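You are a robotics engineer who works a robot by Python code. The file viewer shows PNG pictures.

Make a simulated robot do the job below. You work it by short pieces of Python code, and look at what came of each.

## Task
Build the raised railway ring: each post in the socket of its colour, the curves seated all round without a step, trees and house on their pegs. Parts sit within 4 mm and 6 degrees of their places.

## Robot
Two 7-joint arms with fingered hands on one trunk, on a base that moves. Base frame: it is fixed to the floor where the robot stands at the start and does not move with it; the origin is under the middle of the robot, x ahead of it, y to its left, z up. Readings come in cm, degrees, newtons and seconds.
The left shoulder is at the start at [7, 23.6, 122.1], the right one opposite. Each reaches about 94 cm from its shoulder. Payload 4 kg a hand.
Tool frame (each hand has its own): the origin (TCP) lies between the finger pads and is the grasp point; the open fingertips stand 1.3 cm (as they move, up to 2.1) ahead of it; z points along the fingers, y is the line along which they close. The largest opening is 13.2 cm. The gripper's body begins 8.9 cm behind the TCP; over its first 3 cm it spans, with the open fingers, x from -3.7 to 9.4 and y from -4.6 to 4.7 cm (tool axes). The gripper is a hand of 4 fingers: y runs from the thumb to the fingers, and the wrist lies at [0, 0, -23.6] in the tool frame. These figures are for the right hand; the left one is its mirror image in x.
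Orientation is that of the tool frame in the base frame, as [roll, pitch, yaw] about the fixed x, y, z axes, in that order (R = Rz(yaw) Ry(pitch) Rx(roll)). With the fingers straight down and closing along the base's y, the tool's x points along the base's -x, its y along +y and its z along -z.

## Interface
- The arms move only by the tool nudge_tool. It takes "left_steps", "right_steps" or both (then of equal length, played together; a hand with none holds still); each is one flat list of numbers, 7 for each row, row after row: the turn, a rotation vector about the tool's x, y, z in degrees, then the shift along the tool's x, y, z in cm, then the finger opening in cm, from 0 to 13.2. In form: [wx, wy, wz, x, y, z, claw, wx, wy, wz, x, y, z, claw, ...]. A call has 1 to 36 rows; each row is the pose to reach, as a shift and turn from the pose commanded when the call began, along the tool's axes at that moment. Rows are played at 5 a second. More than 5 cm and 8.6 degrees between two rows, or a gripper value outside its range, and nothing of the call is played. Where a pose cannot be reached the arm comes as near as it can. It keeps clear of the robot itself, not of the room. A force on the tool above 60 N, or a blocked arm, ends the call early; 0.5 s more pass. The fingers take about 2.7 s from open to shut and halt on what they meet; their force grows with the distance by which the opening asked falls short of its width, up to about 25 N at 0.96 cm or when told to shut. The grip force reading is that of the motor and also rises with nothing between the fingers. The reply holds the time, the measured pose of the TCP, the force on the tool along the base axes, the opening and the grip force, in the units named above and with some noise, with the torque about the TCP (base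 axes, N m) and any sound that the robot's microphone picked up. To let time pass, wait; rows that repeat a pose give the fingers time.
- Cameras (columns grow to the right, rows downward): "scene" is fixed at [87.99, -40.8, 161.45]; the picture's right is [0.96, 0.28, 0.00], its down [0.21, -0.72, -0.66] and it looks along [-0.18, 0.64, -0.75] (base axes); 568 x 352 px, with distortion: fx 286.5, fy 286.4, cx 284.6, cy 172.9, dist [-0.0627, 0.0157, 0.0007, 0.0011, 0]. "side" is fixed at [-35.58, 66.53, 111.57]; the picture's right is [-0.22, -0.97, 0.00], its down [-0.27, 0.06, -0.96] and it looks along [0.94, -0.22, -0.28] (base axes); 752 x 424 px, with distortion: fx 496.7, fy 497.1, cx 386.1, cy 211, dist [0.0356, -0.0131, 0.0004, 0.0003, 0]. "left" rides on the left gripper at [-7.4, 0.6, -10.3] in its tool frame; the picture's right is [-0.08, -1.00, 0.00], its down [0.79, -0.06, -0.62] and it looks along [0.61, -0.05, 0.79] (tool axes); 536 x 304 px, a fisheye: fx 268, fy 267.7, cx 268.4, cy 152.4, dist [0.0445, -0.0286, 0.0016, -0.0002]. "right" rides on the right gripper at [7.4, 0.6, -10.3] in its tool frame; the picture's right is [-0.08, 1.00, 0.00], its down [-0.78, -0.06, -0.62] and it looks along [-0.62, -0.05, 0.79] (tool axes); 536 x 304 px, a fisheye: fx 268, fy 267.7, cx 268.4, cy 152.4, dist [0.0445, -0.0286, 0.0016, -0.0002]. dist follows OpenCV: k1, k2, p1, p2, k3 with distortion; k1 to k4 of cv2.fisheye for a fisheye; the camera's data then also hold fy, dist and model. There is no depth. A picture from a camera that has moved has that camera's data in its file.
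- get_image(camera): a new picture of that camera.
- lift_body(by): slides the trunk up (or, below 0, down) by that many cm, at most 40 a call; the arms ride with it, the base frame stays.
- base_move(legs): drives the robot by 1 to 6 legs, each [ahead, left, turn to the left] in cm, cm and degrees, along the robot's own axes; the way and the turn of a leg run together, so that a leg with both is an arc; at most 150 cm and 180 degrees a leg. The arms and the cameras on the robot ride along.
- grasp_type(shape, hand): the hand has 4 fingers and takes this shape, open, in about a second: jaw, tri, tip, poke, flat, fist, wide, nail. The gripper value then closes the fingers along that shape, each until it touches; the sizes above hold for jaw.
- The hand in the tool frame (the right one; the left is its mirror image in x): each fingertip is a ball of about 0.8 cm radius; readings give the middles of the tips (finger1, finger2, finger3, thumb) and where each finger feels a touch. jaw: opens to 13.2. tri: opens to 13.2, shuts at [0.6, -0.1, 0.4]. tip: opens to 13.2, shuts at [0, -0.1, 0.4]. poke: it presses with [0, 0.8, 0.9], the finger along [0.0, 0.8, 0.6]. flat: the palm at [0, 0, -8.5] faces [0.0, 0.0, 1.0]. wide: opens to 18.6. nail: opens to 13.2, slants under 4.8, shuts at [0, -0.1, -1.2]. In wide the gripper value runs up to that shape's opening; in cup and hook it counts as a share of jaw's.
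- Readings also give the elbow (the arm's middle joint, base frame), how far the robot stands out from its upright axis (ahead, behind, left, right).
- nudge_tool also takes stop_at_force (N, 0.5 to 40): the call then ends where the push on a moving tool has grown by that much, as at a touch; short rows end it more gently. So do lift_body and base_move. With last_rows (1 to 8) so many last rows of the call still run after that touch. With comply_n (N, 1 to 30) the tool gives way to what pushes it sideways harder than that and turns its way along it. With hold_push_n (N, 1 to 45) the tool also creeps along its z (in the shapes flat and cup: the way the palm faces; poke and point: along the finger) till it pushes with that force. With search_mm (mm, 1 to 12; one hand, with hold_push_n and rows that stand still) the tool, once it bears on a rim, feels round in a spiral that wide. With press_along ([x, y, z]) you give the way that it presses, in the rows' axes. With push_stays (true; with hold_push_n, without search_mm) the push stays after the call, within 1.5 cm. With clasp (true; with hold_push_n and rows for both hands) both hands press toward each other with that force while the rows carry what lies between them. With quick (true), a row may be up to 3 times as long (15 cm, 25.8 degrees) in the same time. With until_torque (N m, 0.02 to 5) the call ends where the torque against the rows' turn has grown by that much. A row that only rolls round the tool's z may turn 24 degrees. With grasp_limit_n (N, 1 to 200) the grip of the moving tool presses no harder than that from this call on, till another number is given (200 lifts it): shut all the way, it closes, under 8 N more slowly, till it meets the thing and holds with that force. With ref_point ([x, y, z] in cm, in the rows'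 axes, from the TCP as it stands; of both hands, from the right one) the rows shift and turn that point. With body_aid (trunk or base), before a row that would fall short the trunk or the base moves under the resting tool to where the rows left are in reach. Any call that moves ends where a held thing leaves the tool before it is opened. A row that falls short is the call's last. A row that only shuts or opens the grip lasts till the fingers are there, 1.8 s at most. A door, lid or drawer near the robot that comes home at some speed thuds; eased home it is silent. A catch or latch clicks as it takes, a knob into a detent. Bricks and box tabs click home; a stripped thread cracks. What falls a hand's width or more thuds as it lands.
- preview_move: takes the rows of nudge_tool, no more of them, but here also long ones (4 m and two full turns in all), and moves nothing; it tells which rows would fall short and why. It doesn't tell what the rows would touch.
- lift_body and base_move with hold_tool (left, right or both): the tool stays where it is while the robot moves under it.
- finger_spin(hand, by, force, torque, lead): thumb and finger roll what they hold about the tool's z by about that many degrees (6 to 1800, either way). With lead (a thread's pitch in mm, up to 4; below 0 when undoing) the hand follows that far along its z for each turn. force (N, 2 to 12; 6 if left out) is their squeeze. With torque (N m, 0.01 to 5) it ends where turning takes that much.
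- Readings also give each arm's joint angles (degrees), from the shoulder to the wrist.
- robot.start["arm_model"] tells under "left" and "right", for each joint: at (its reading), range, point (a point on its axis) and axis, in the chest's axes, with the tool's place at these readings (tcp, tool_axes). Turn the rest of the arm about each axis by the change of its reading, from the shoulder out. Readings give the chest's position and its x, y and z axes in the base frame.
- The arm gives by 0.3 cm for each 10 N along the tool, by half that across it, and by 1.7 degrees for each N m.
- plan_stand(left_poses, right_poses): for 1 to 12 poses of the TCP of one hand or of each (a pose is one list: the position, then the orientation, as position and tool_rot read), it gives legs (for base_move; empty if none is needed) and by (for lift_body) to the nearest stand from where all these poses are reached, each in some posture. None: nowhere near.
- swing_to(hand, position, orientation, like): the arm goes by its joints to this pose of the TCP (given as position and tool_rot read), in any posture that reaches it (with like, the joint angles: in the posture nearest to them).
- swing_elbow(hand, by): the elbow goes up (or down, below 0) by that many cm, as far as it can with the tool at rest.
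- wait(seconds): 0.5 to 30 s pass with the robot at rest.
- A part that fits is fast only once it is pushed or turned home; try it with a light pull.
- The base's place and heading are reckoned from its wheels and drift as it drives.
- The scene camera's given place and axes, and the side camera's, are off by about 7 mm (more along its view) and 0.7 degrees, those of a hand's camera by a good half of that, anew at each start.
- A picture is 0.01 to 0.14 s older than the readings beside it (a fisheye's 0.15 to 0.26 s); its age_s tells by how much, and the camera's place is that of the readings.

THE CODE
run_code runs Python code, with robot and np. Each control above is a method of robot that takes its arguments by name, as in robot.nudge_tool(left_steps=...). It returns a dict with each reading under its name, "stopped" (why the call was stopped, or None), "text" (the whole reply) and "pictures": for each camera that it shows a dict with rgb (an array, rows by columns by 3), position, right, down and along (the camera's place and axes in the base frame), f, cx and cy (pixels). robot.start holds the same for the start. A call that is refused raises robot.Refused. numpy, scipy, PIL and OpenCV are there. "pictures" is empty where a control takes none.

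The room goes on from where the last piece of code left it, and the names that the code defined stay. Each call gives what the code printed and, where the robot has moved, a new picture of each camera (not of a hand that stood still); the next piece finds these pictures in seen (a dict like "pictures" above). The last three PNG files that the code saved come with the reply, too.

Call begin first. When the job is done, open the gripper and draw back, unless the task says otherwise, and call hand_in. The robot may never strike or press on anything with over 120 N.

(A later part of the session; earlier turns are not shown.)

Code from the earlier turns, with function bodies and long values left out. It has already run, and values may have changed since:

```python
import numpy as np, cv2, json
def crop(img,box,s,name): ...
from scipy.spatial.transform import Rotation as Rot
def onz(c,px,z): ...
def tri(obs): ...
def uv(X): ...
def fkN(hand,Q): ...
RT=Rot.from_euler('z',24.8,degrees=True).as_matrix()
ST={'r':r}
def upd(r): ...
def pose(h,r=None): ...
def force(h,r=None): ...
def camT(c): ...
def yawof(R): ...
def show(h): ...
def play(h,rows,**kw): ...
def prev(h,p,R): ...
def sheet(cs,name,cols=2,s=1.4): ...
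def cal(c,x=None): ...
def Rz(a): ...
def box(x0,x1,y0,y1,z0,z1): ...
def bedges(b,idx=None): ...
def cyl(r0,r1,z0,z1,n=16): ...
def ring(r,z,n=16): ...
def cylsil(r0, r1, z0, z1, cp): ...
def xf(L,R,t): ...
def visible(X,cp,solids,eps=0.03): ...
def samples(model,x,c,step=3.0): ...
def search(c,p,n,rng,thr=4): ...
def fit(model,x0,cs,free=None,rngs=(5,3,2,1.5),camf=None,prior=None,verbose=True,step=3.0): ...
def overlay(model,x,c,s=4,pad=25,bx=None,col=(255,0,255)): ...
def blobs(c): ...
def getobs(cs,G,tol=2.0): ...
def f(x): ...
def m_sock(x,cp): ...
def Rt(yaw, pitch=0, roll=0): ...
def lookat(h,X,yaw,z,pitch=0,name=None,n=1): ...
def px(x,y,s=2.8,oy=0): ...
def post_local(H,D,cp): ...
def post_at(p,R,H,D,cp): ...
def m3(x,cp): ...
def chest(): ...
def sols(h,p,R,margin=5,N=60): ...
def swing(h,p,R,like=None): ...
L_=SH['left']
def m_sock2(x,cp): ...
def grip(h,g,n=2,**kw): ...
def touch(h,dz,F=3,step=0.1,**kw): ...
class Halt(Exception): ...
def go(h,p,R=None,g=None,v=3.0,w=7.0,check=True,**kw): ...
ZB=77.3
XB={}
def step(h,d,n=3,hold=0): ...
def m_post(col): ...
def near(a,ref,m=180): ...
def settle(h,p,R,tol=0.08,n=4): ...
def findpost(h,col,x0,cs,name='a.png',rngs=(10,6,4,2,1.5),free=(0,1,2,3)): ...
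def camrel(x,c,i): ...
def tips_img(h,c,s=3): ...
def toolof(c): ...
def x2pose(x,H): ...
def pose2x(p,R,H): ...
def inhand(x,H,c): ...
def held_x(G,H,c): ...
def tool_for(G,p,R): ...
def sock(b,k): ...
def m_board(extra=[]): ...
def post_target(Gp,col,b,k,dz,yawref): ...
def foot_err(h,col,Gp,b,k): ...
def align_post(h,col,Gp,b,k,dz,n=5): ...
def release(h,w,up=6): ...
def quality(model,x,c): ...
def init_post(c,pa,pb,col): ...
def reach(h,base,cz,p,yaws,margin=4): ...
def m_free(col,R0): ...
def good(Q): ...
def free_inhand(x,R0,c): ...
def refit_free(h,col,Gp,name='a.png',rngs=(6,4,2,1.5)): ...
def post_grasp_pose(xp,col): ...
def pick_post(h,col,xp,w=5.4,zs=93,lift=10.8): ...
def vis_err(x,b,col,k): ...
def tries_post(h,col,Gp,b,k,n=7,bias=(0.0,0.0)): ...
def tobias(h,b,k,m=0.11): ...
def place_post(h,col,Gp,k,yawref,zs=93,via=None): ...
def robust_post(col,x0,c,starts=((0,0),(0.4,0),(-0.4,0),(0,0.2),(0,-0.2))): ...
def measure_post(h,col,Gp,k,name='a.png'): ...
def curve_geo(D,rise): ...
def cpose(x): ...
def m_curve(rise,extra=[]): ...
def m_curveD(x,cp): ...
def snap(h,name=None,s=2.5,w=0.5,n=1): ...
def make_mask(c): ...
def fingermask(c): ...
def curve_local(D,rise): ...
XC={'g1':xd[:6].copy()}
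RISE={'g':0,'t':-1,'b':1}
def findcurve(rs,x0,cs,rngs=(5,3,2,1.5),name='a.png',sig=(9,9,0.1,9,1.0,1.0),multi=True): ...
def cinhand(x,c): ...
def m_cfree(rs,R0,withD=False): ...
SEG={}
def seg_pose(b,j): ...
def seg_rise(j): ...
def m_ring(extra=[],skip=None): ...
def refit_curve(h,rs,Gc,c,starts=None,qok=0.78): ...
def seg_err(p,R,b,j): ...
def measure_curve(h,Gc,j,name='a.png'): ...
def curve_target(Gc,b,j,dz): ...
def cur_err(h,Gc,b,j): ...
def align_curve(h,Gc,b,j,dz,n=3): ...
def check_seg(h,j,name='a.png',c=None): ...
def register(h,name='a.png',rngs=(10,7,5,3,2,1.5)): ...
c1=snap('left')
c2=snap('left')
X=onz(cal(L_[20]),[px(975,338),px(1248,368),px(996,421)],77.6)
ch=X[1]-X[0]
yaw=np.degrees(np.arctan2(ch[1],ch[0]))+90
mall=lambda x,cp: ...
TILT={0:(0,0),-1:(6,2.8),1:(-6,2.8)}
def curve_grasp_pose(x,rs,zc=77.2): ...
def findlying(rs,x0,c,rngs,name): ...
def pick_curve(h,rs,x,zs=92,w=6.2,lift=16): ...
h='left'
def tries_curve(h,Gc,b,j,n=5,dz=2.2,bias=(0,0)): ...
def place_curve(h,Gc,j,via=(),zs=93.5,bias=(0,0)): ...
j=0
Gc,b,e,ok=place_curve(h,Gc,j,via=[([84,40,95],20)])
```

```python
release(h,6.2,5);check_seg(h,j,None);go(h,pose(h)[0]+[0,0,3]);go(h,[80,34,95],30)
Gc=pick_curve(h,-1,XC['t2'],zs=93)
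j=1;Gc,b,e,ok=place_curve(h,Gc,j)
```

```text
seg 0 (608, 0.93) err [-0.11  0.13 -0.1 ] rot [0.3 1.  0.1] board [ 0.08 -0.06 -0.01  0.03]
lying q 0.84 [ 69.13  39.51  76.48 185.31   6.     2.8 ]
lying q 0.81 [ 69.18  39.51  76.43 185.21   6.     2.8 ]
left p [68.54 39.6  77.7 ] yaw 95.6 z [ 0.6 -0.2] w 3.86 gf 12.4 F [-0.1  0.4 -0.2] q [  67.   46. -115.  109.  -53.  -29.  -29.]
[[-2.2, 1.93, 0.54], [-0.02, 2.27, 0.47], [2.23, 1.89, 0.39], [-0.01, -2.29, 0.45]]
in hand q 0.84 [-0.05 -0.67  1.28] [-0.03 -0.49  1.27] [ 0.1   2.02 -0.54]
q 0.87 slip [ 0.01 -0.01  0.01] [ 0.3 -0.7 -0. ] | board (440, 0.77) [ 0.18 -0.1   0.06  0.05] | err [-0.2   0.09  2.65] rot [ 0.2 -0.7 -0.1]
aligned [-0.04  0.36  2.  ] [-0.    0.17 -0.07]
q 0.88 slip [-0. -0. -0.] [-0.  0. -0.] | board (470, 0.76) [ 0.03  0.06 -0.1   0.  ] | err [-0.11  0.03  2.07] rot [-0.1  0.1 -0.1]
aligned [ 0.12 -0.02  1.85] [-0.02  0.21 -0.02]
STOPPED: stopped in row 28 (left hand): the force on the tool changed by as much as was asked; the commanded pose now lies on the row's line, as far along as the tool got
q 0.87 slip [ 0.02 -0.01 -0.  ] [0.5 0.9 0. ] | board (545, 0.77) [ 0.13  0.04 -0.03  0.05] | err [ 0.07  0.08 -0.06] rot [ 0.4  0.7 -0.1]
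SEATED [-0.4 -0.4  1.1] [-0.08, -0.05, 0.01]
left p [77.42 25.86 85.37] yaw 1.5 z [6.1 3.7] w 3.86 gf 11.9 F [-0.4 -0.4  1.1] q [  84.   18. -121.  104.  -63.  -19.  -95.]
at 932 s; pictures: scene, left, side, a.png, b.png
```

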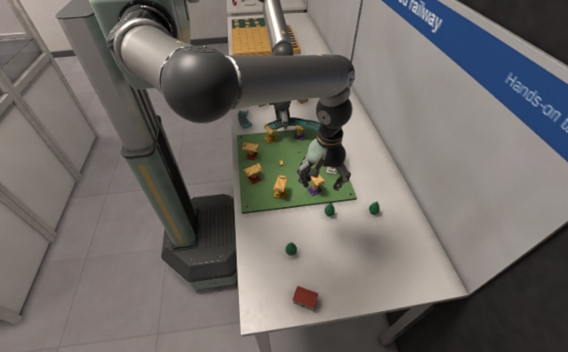

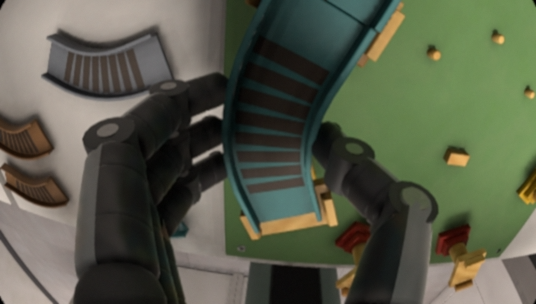

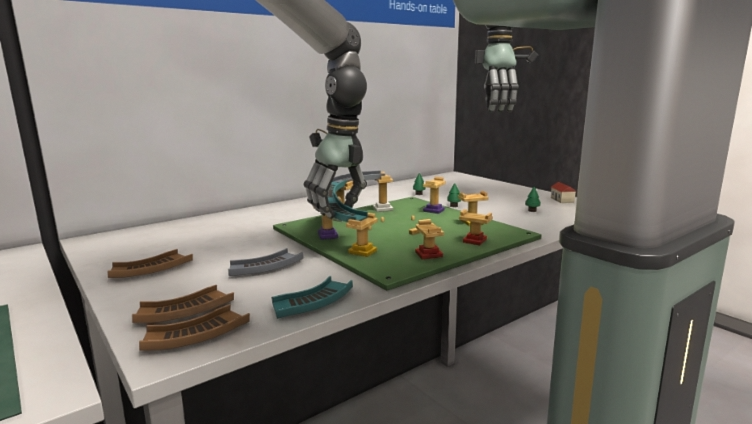

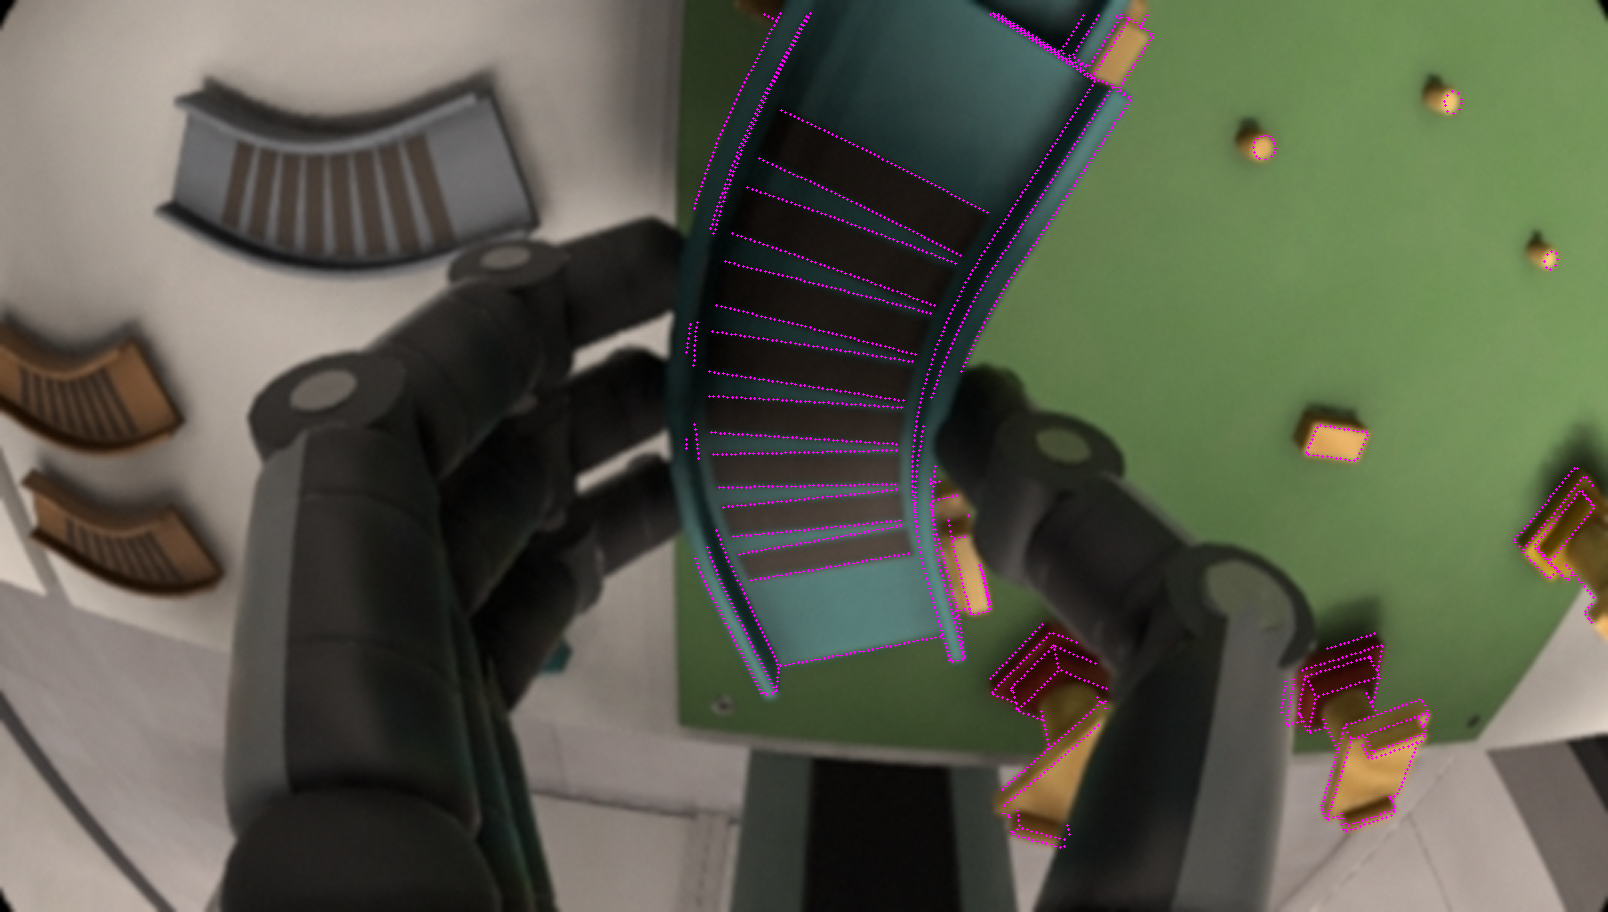

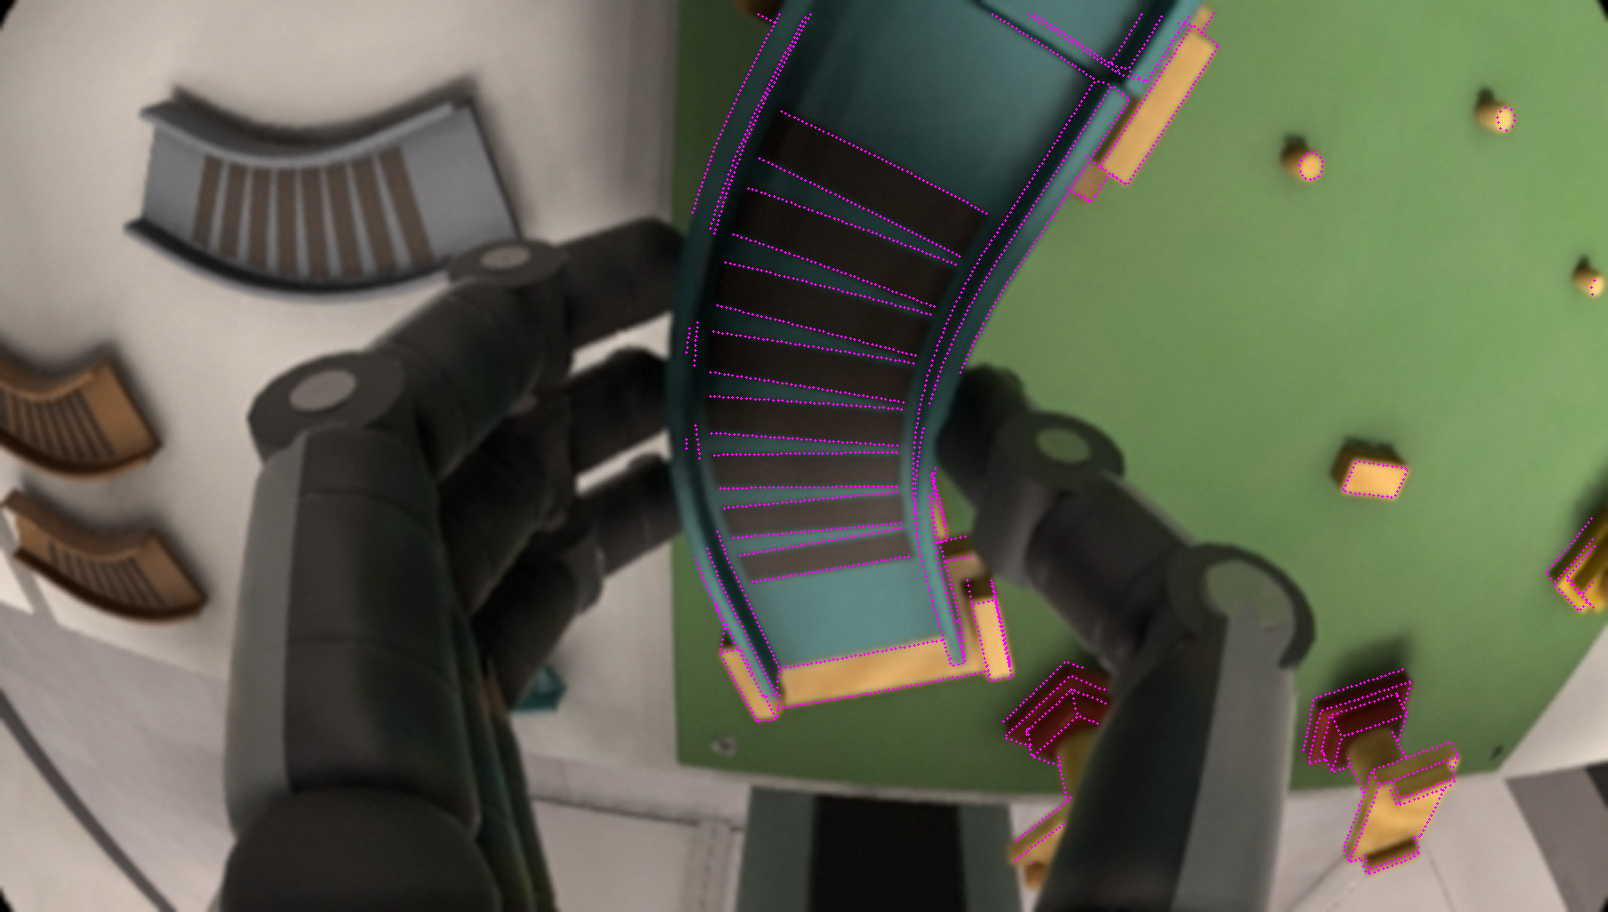

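```python
release(h,6.2,5);check_seg(h,j,None);go(h,pose(h)[0]+[0,0,3]);go(h,[68,36,93],60)
Gc=pick_curve(h,-1,XC['t1'],zs=90,lift=13)
j=2;Gc,b,e,ok=place_curve(h,Gc,j,zs=91,bias=(0,-0.04))
```

```text
seg 1 (628, 0.88) err [ 0.05 -0.07  0.21] rot [-1.5  2.9 -0.6] board [ 0.07 -0.09 -0.07  0.13]
lying q 0.85 [ 59.34  41.23  76.52 185.75   6.     2.8 ]
lying q 0.85 [ 59.31  41.19  76.42 185.75   6.     2.8 ]
left p [58.7  41.01 77.69] yaw 95.7 z [ 0.4 -0.2] w 3.83 gf 11.7 F [ 0.7  0.6 -0.7] q [  66.   53. -125.  122.  -46.  -39.  -28.]
[[-2.21, 2.0, 0.48], [-0.04, 2.22, 0.5], [2.21, 1.88, 0.52], [0.02, -2.16, 0.35]]
in hand q 0.84 [-0.06 -0.65  1.36] [ 0.06 -0.49  1.36] [ 0.28  1.57 -0.11]
q 0.85 slip [-0.02 -0.01 -0.04] [-0.4  0.4 -0. ] | board (437, 0.8) [-0.13 -0.02 -0.11  0.17] | err [-0.   -0.3   2.46] rot [-0.3  0.4 -0.1]
aligned [ 0.04 -0.14  1.99] [-0.02 -0.14 -0.05]
q 0.84 slip [ 0.01 -0.01 -0.  ] [ 0.4 -0.4  0.1] | board (457, 0.76) [-0.03 -0.03 -0.15  0.32] | err [ 0.09 -0.06  1.92] rot [ 0.4 -0.4 -0. ]
aligned [-0.07 -0.02  1.66] [-0.31  0.1  -0.22]
STOPPED: stopped in row 23 (left hand): the force on the tool changed by as much as was asked; the commanded pose now lies on the row's line, as far along as the tool got
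q 0.84 slip [ 0.01  0.   -0.01] [ 0.3  0.4 -0. ] | board (505, 0.82) [-0.05  0.06  0.05  0.28] | err [-0.07  0.16  0.03] rot [ 0.2  0.6 -0.1]
SEATED [-0.5 -0.8  1. ] [-0.03, -0.03, -0.02]
left p [64.97 20.3  84.44] yaw 46.1 z [1.6 7.2] w 3.83 gf 13.0 F [-0.5 -0.8  1. ] q [  85.    1. -124.  112.  -67.  -17.  -25.]
at 970 s; pictures: scene, left, side, a.png, b.png
```

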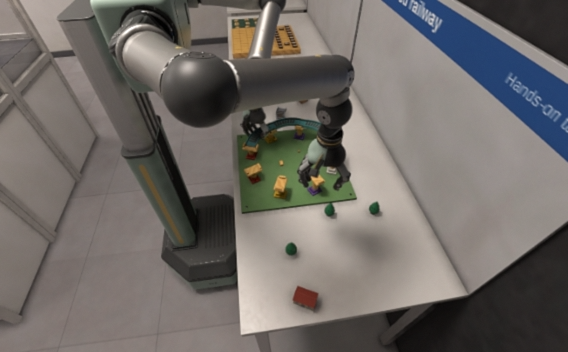

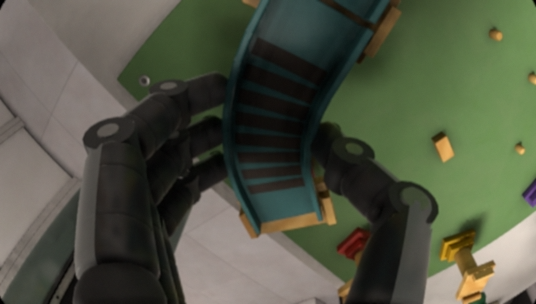

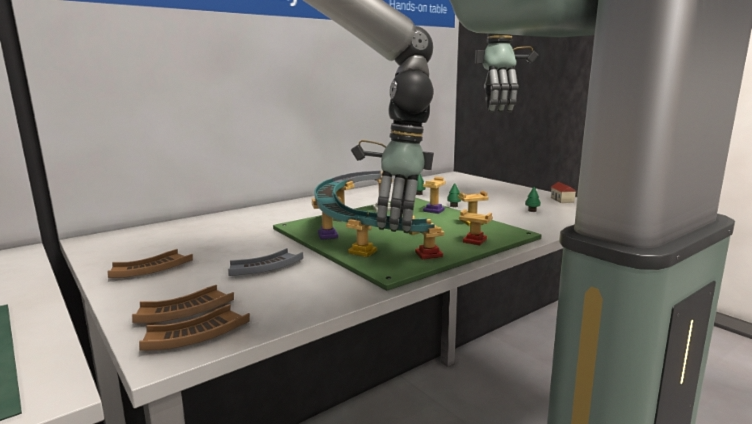

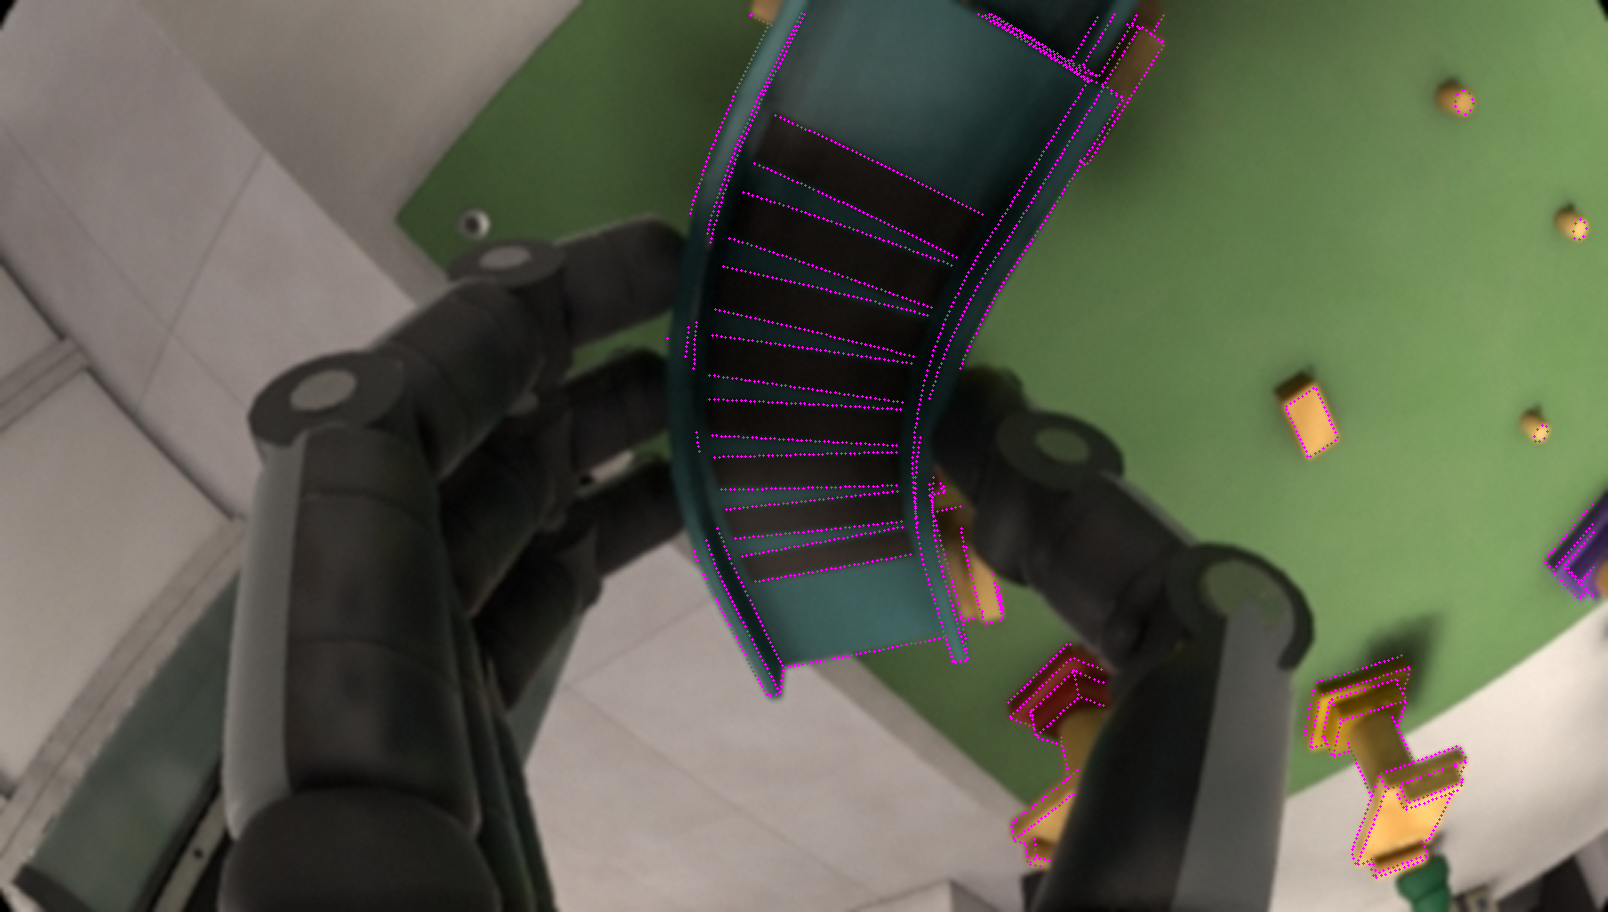

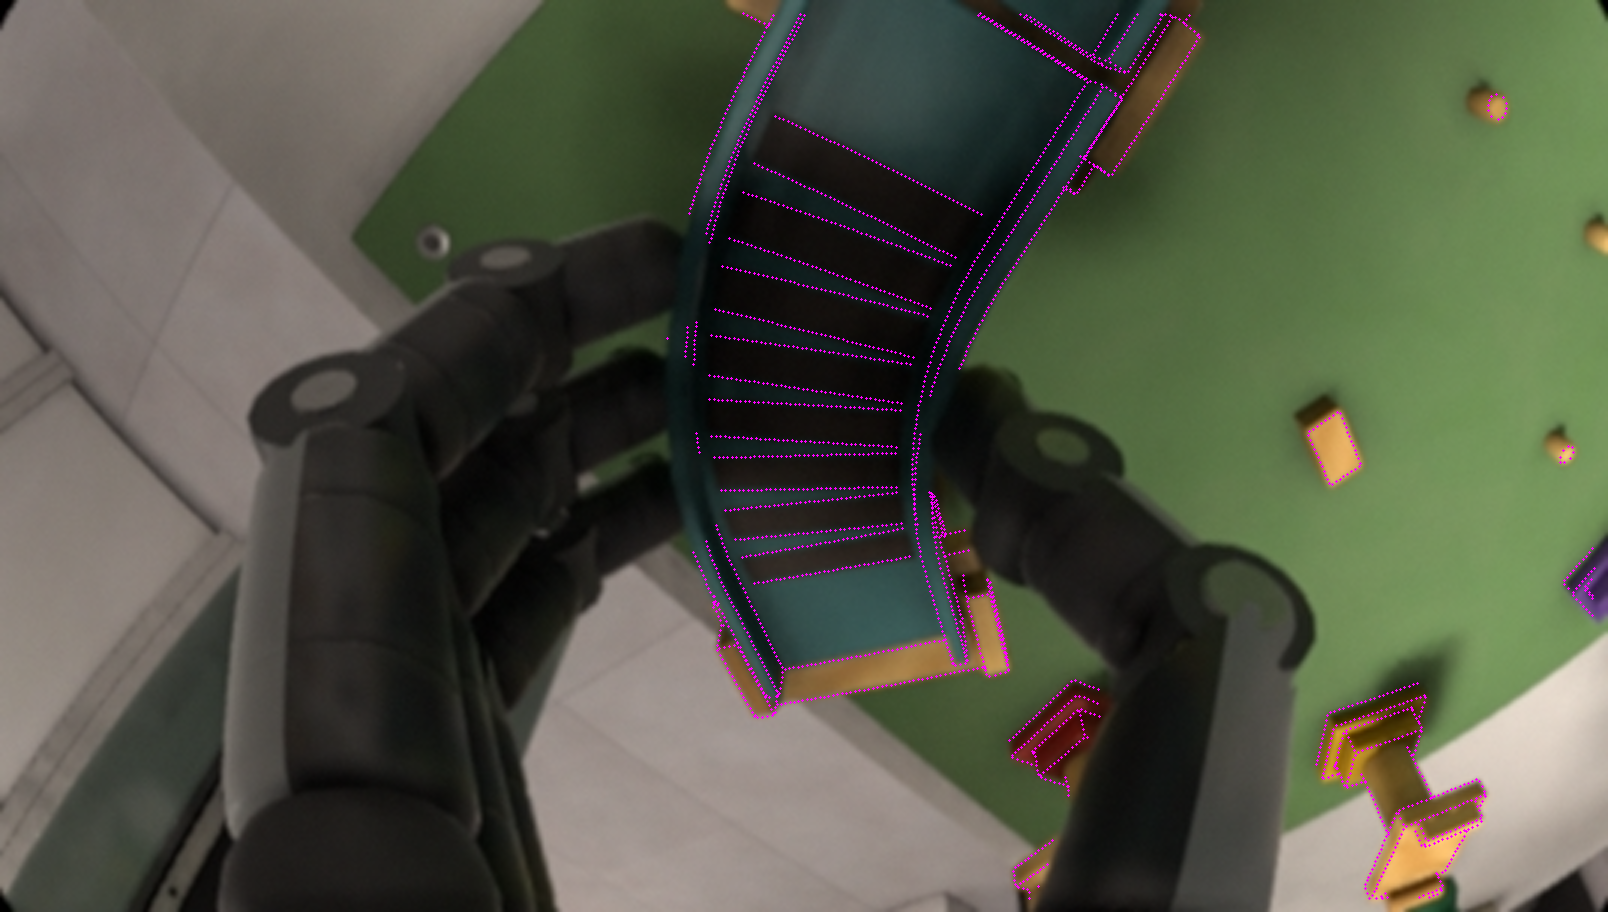

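```python
def reseat(h,Gc,b,j,e):
    d=seg_pose(b,j)[1]@np.r_[-e[:2],0];step(h,[0,0,0.25],2);step(h,d+[0,0,0.05],2)
    return tries_curve(h,Gc,b,j,dz=0.9)
Gc,b,e,ok=reseat(h,Gc,b,j,e)
if not ok: raise Halt('x')
release(h,6.2,5);check_seg(h,j,None);go(h,pose(h)[0]+[0,0,5]);go(h,[76,44,98],100,g=13.2)
c1=snap('left')
go('left',[74,38,92],Rt(100,-25));c2=snap('left',n=3)
sheet([c1,c2],'a.png',1,2.8)
crop(snap('side',n=4)['rgb'],(295,160,455,270),9,'b.png')
go('left',[76,44,96],95)
```

```text
STOPPED: stopped in row 8 (left hand): the force on the tool changed by as much as was asked; the commanded pose now lies on the row's line, as far along as the tool got
q 0.83 slip [0.   0.01 0.01] [ 0.   0.3 -0.1] | board (523, 0.79) [-0.02 -0.03 -0.06  0.19] | err [-0.07  0.04 -0.  ] rot [ 0.2  0.9 -0.1]
SEATED [-0.6  0.5  1.3] [-0.04, -0.03, 0.0]
seg 2 (618, 0.89) err [-0.07  0.01 -0.04] rot [ 0.1  1.8 -0.3] board [-0.05  0.18 -0.09  0.28]
at 988 s; pictures: scene, left, side, a.png, b.png
```

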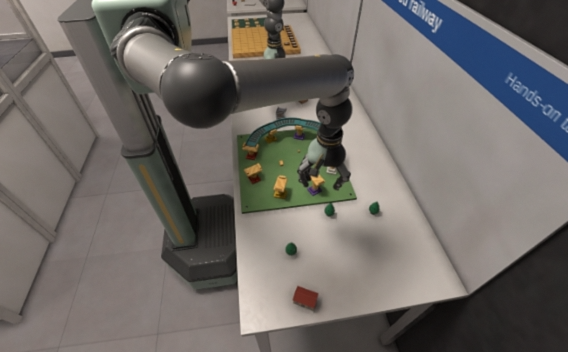

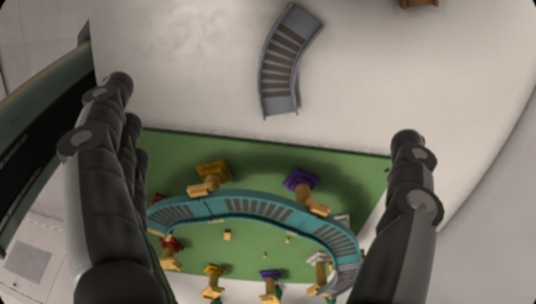

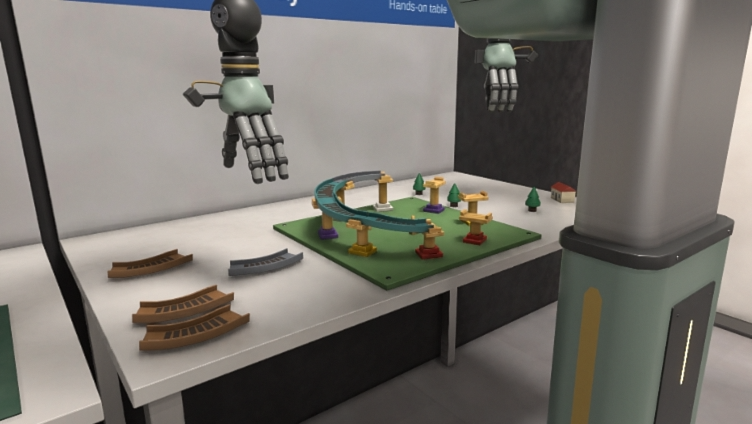

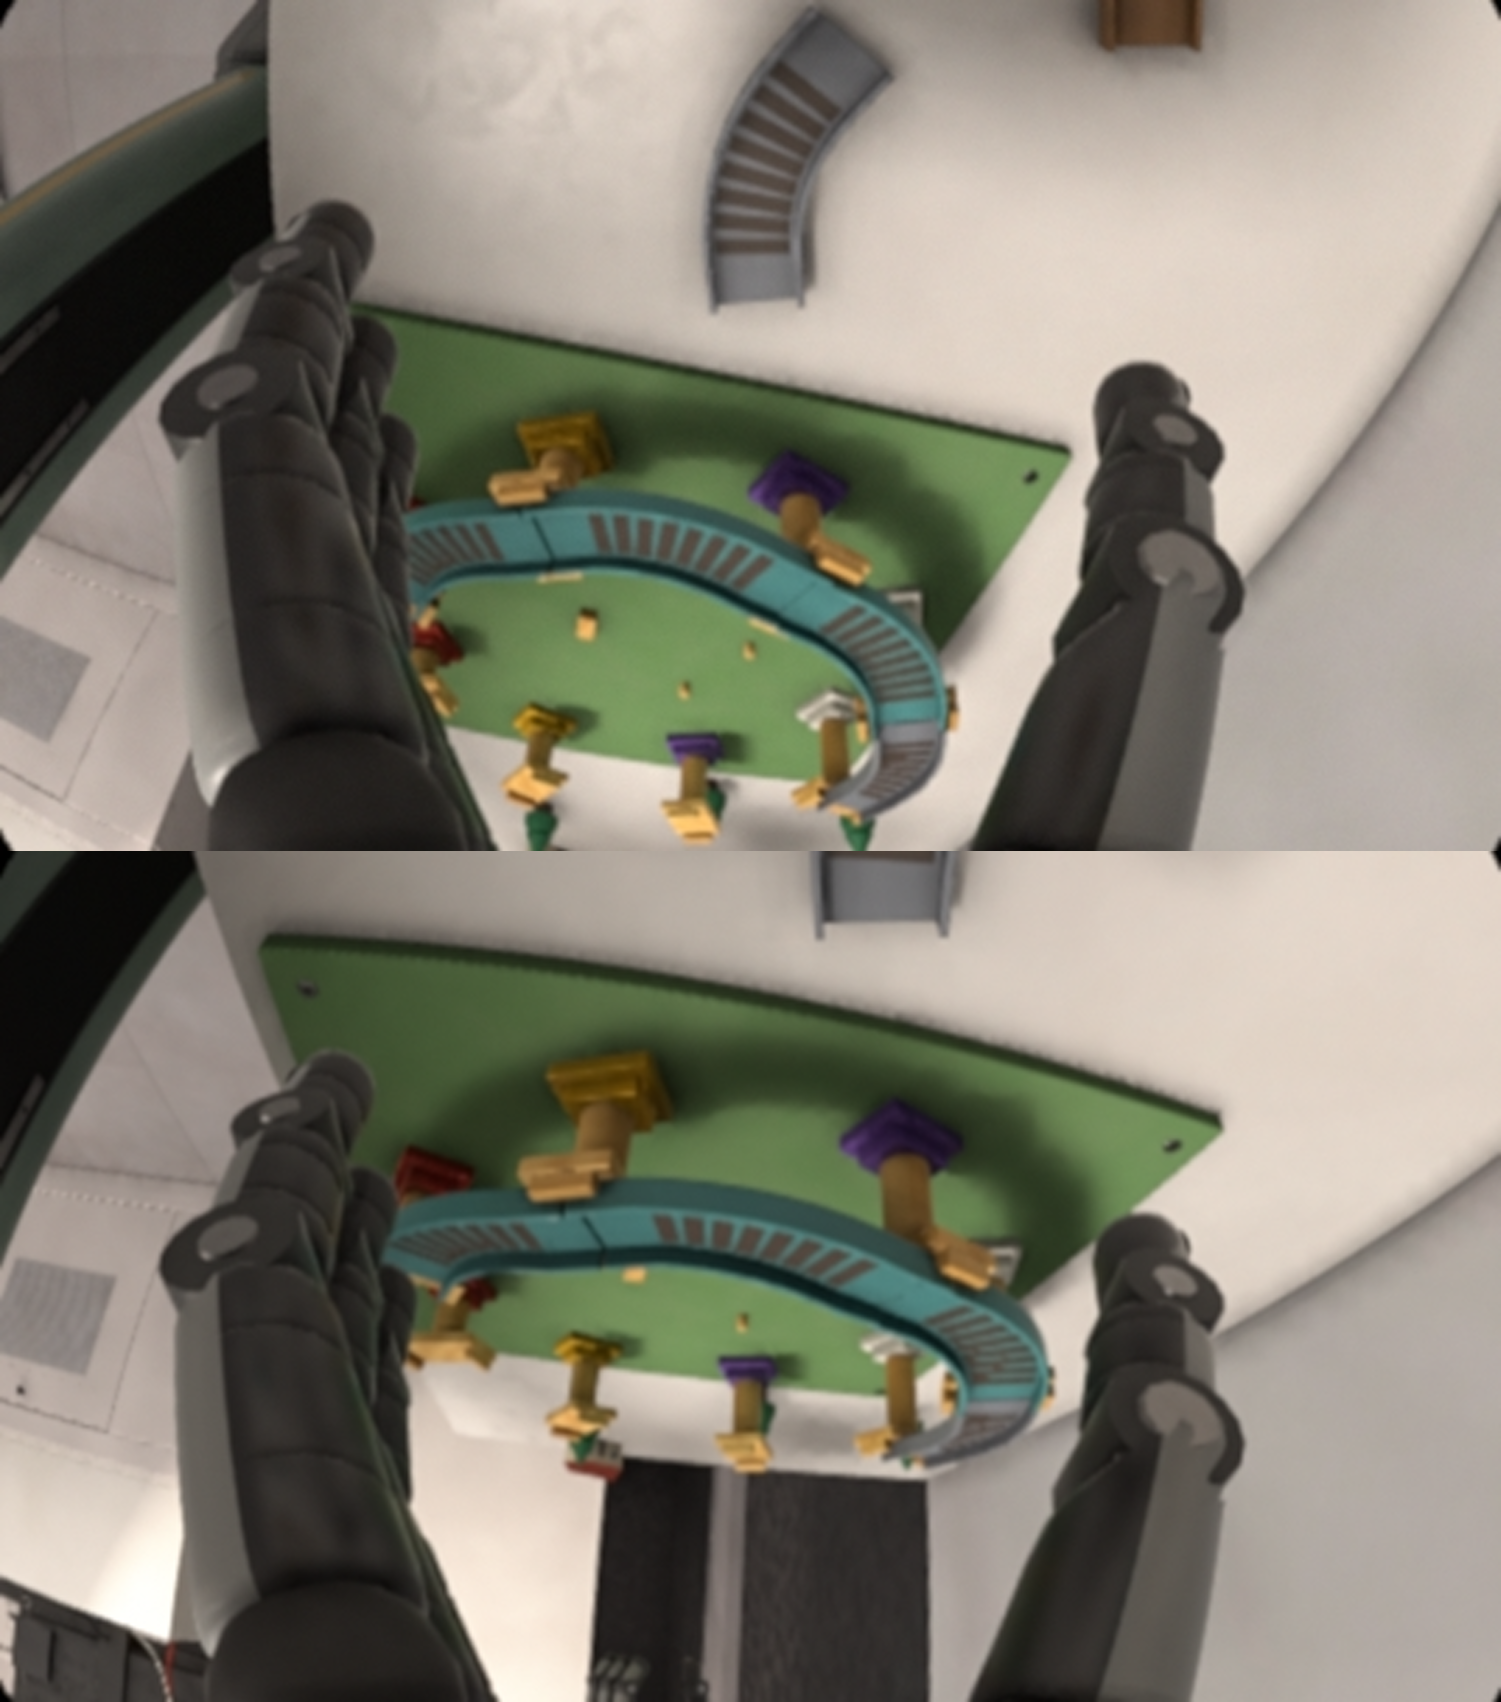

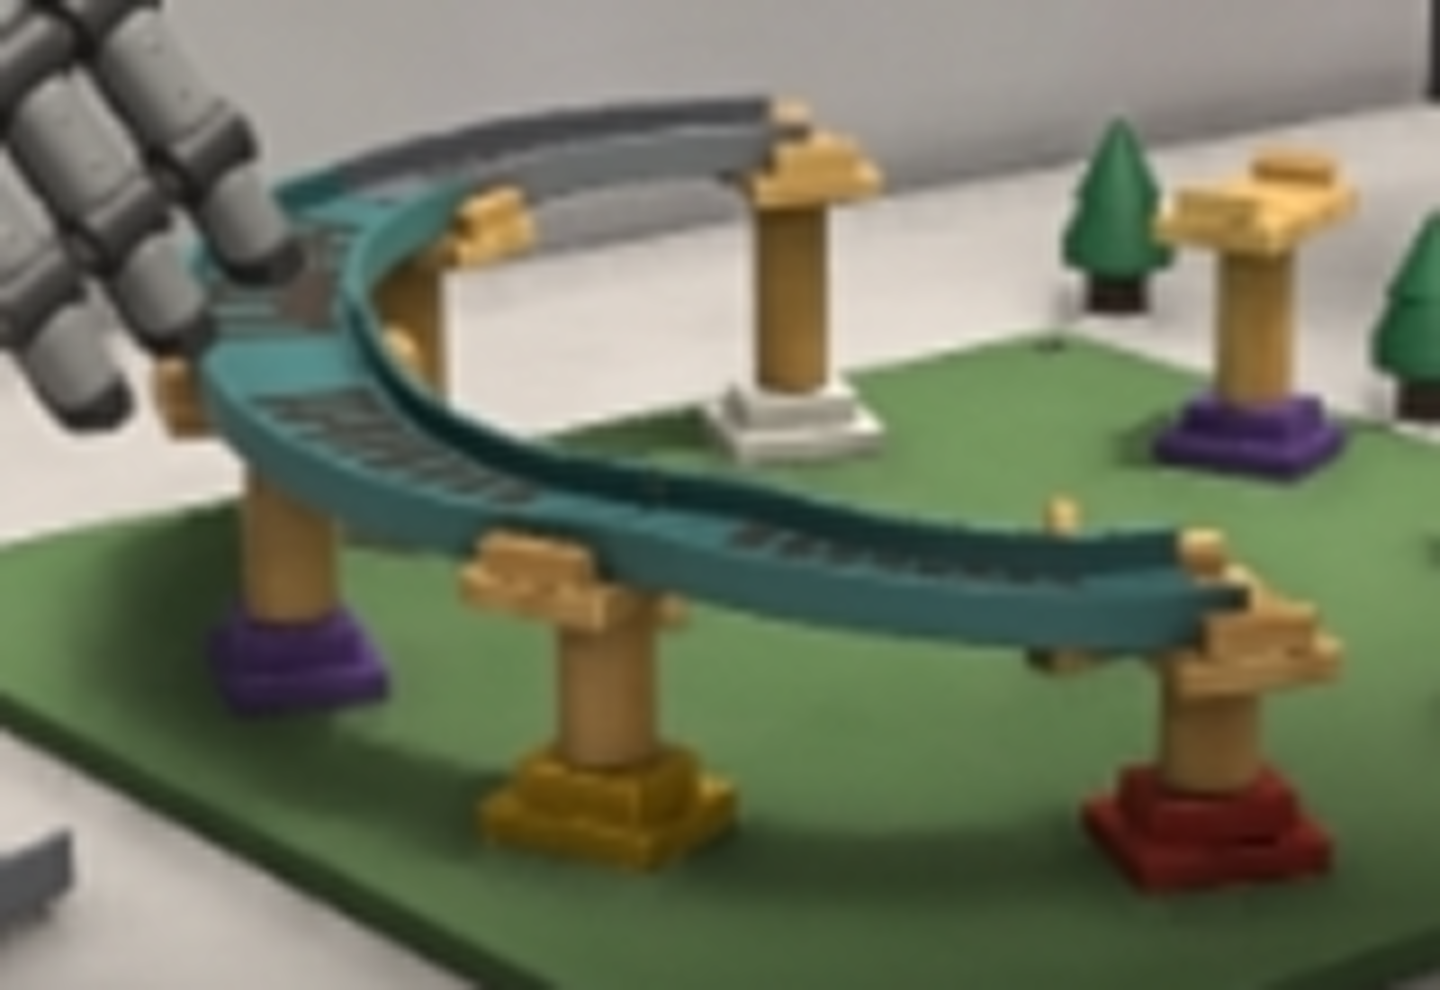

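```python
import inspect
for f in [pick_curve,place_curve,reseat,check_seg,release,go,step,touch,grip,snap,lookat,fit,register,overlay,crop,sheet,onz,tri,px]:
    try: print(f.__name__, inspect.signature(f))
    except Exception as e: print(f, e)
print(XC); print(SEG); print(XB)
show('left'); show('right')
c=snap('scene','s0'); c2=snap('side','s1')
```

```text
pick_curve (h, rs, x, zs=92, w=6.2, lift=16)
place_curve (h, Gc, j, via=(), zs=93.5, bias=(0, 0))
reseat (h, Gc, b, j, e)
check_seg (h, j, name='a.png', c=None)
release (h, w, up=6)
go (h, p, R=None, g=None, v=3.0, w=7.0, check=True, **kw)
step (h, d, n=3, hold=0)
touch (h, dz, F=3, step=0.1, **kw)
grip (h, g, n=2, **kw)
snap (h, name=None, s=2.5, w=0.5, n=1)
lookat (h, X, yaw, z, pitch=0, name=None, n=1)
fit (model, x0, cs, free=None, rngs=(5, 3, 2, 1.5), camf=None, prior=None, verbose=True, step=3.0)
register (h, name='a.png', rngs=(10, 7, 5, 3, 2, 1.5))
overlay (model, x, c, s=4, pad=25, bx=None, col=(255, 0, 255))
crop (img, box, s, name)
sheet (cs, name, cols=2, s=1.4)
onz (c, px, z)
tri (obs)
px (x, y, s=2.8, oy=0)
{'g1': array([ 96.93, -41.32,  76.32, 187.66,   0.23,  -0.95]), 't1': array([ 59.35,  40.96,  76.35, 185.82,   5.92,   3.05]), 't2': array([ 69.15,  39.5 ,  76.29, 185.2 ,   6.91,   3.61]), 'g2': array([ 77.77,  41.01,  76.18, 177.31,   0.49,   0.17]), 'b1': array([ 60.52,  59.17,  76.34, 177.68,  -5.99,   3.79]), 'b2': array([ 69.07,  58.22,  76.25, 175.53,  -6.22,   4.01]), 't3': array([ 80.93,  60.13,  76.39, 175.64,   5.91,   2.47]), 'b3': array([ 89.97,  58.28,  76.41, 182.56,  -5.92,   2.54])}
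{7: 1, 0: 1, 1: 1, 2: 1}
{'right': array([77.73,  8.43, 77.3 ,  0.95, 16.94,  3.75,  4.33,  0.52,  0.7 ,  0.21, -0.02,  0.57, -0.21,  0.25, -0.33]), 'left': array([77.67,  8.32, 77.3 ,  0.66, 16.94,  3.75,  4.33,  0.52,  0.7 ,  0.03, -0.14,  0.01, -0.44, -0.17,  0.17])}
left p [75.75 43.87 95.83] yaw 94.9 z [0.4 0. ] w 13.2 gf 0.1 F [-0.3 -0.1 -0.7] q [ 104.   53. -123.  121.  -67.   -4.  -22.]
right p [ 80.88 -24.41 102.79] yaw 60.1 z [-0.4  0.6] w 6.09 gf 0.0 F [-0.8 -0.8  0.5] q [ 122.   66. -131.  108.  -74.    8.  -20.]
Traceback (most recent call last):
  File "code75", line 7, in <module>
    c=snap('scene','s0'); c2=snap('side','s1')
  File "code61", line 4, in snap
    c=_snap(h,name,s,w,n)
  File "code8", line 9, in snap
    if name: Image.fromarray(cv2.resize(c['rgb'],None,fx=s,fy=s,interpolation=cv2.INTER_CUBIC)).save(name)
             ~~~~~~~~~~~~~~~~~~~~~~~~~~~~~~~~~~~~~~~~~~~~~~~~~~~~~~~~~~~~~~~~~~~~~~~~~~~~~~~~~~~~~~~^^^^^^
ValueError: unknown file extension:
at 989 s; pictures: scene, side
```

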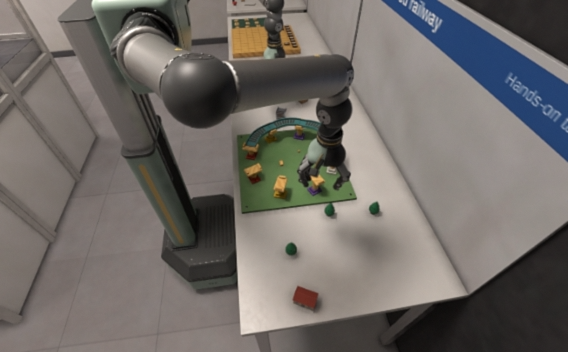

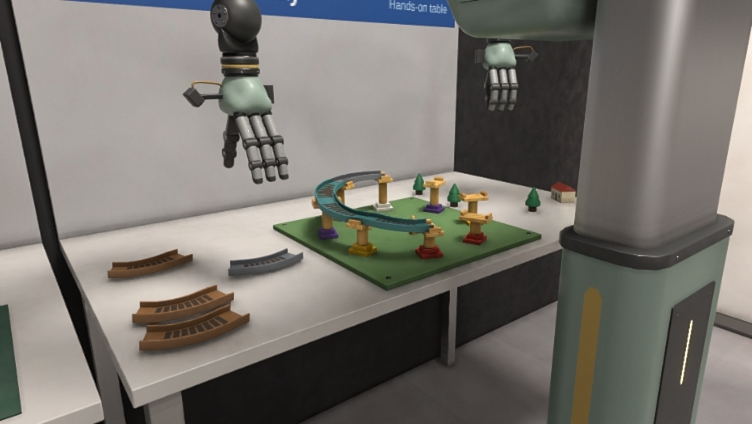

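```python
h='left'
Gc=pick_curve(h,0,XC['g2'],zs=92,lift=16)
print(Gc); show(h)
```

```text
lying q 0.86 [ 77.74  41.21  76.47 177.6    0.     0.  ]
lying q 0.80 [ 77.66  41.09  76.28 177.36   0.     0.  ]
left p [77.21 41.19 77.76] yaw 87.5 z [-2.3  0.2] w 3.88 gf 11.9 F [ 0.1  0.9 -0.7] q [  80.   39. -124.   96.  -52.  -10.  -38.]
[[-2.17, 1.93, 0.54], [0.08, 2.2, 0.51], [2.15, 1.87, 0.48], [0.05, -2.31, 0.26]]
in hand q 0.89 [-0.02 -0.49  1.43] [ 0.02 -0.53  1.44] [ 1.01  1.85 -0.07]
(array([ 0.02, -0.53,  1.44]), array([[-0.  ,  1.  , -0.02],
       [ 1.  ,  0.  ,  0.07],
       [ 0.07, -0.02, -1.  ]]))
left p [77.15 41.55 93.72] yaw 87.5 z [-2.3  0.1] w 3.87 gf 12.1 F [ 1.3 -0.7 -0.3] q [  96.   47. -117.  114.  -69.   -3.  -29.]
at 1001 s; pictures: scene, left, side, a.png, b.png
```

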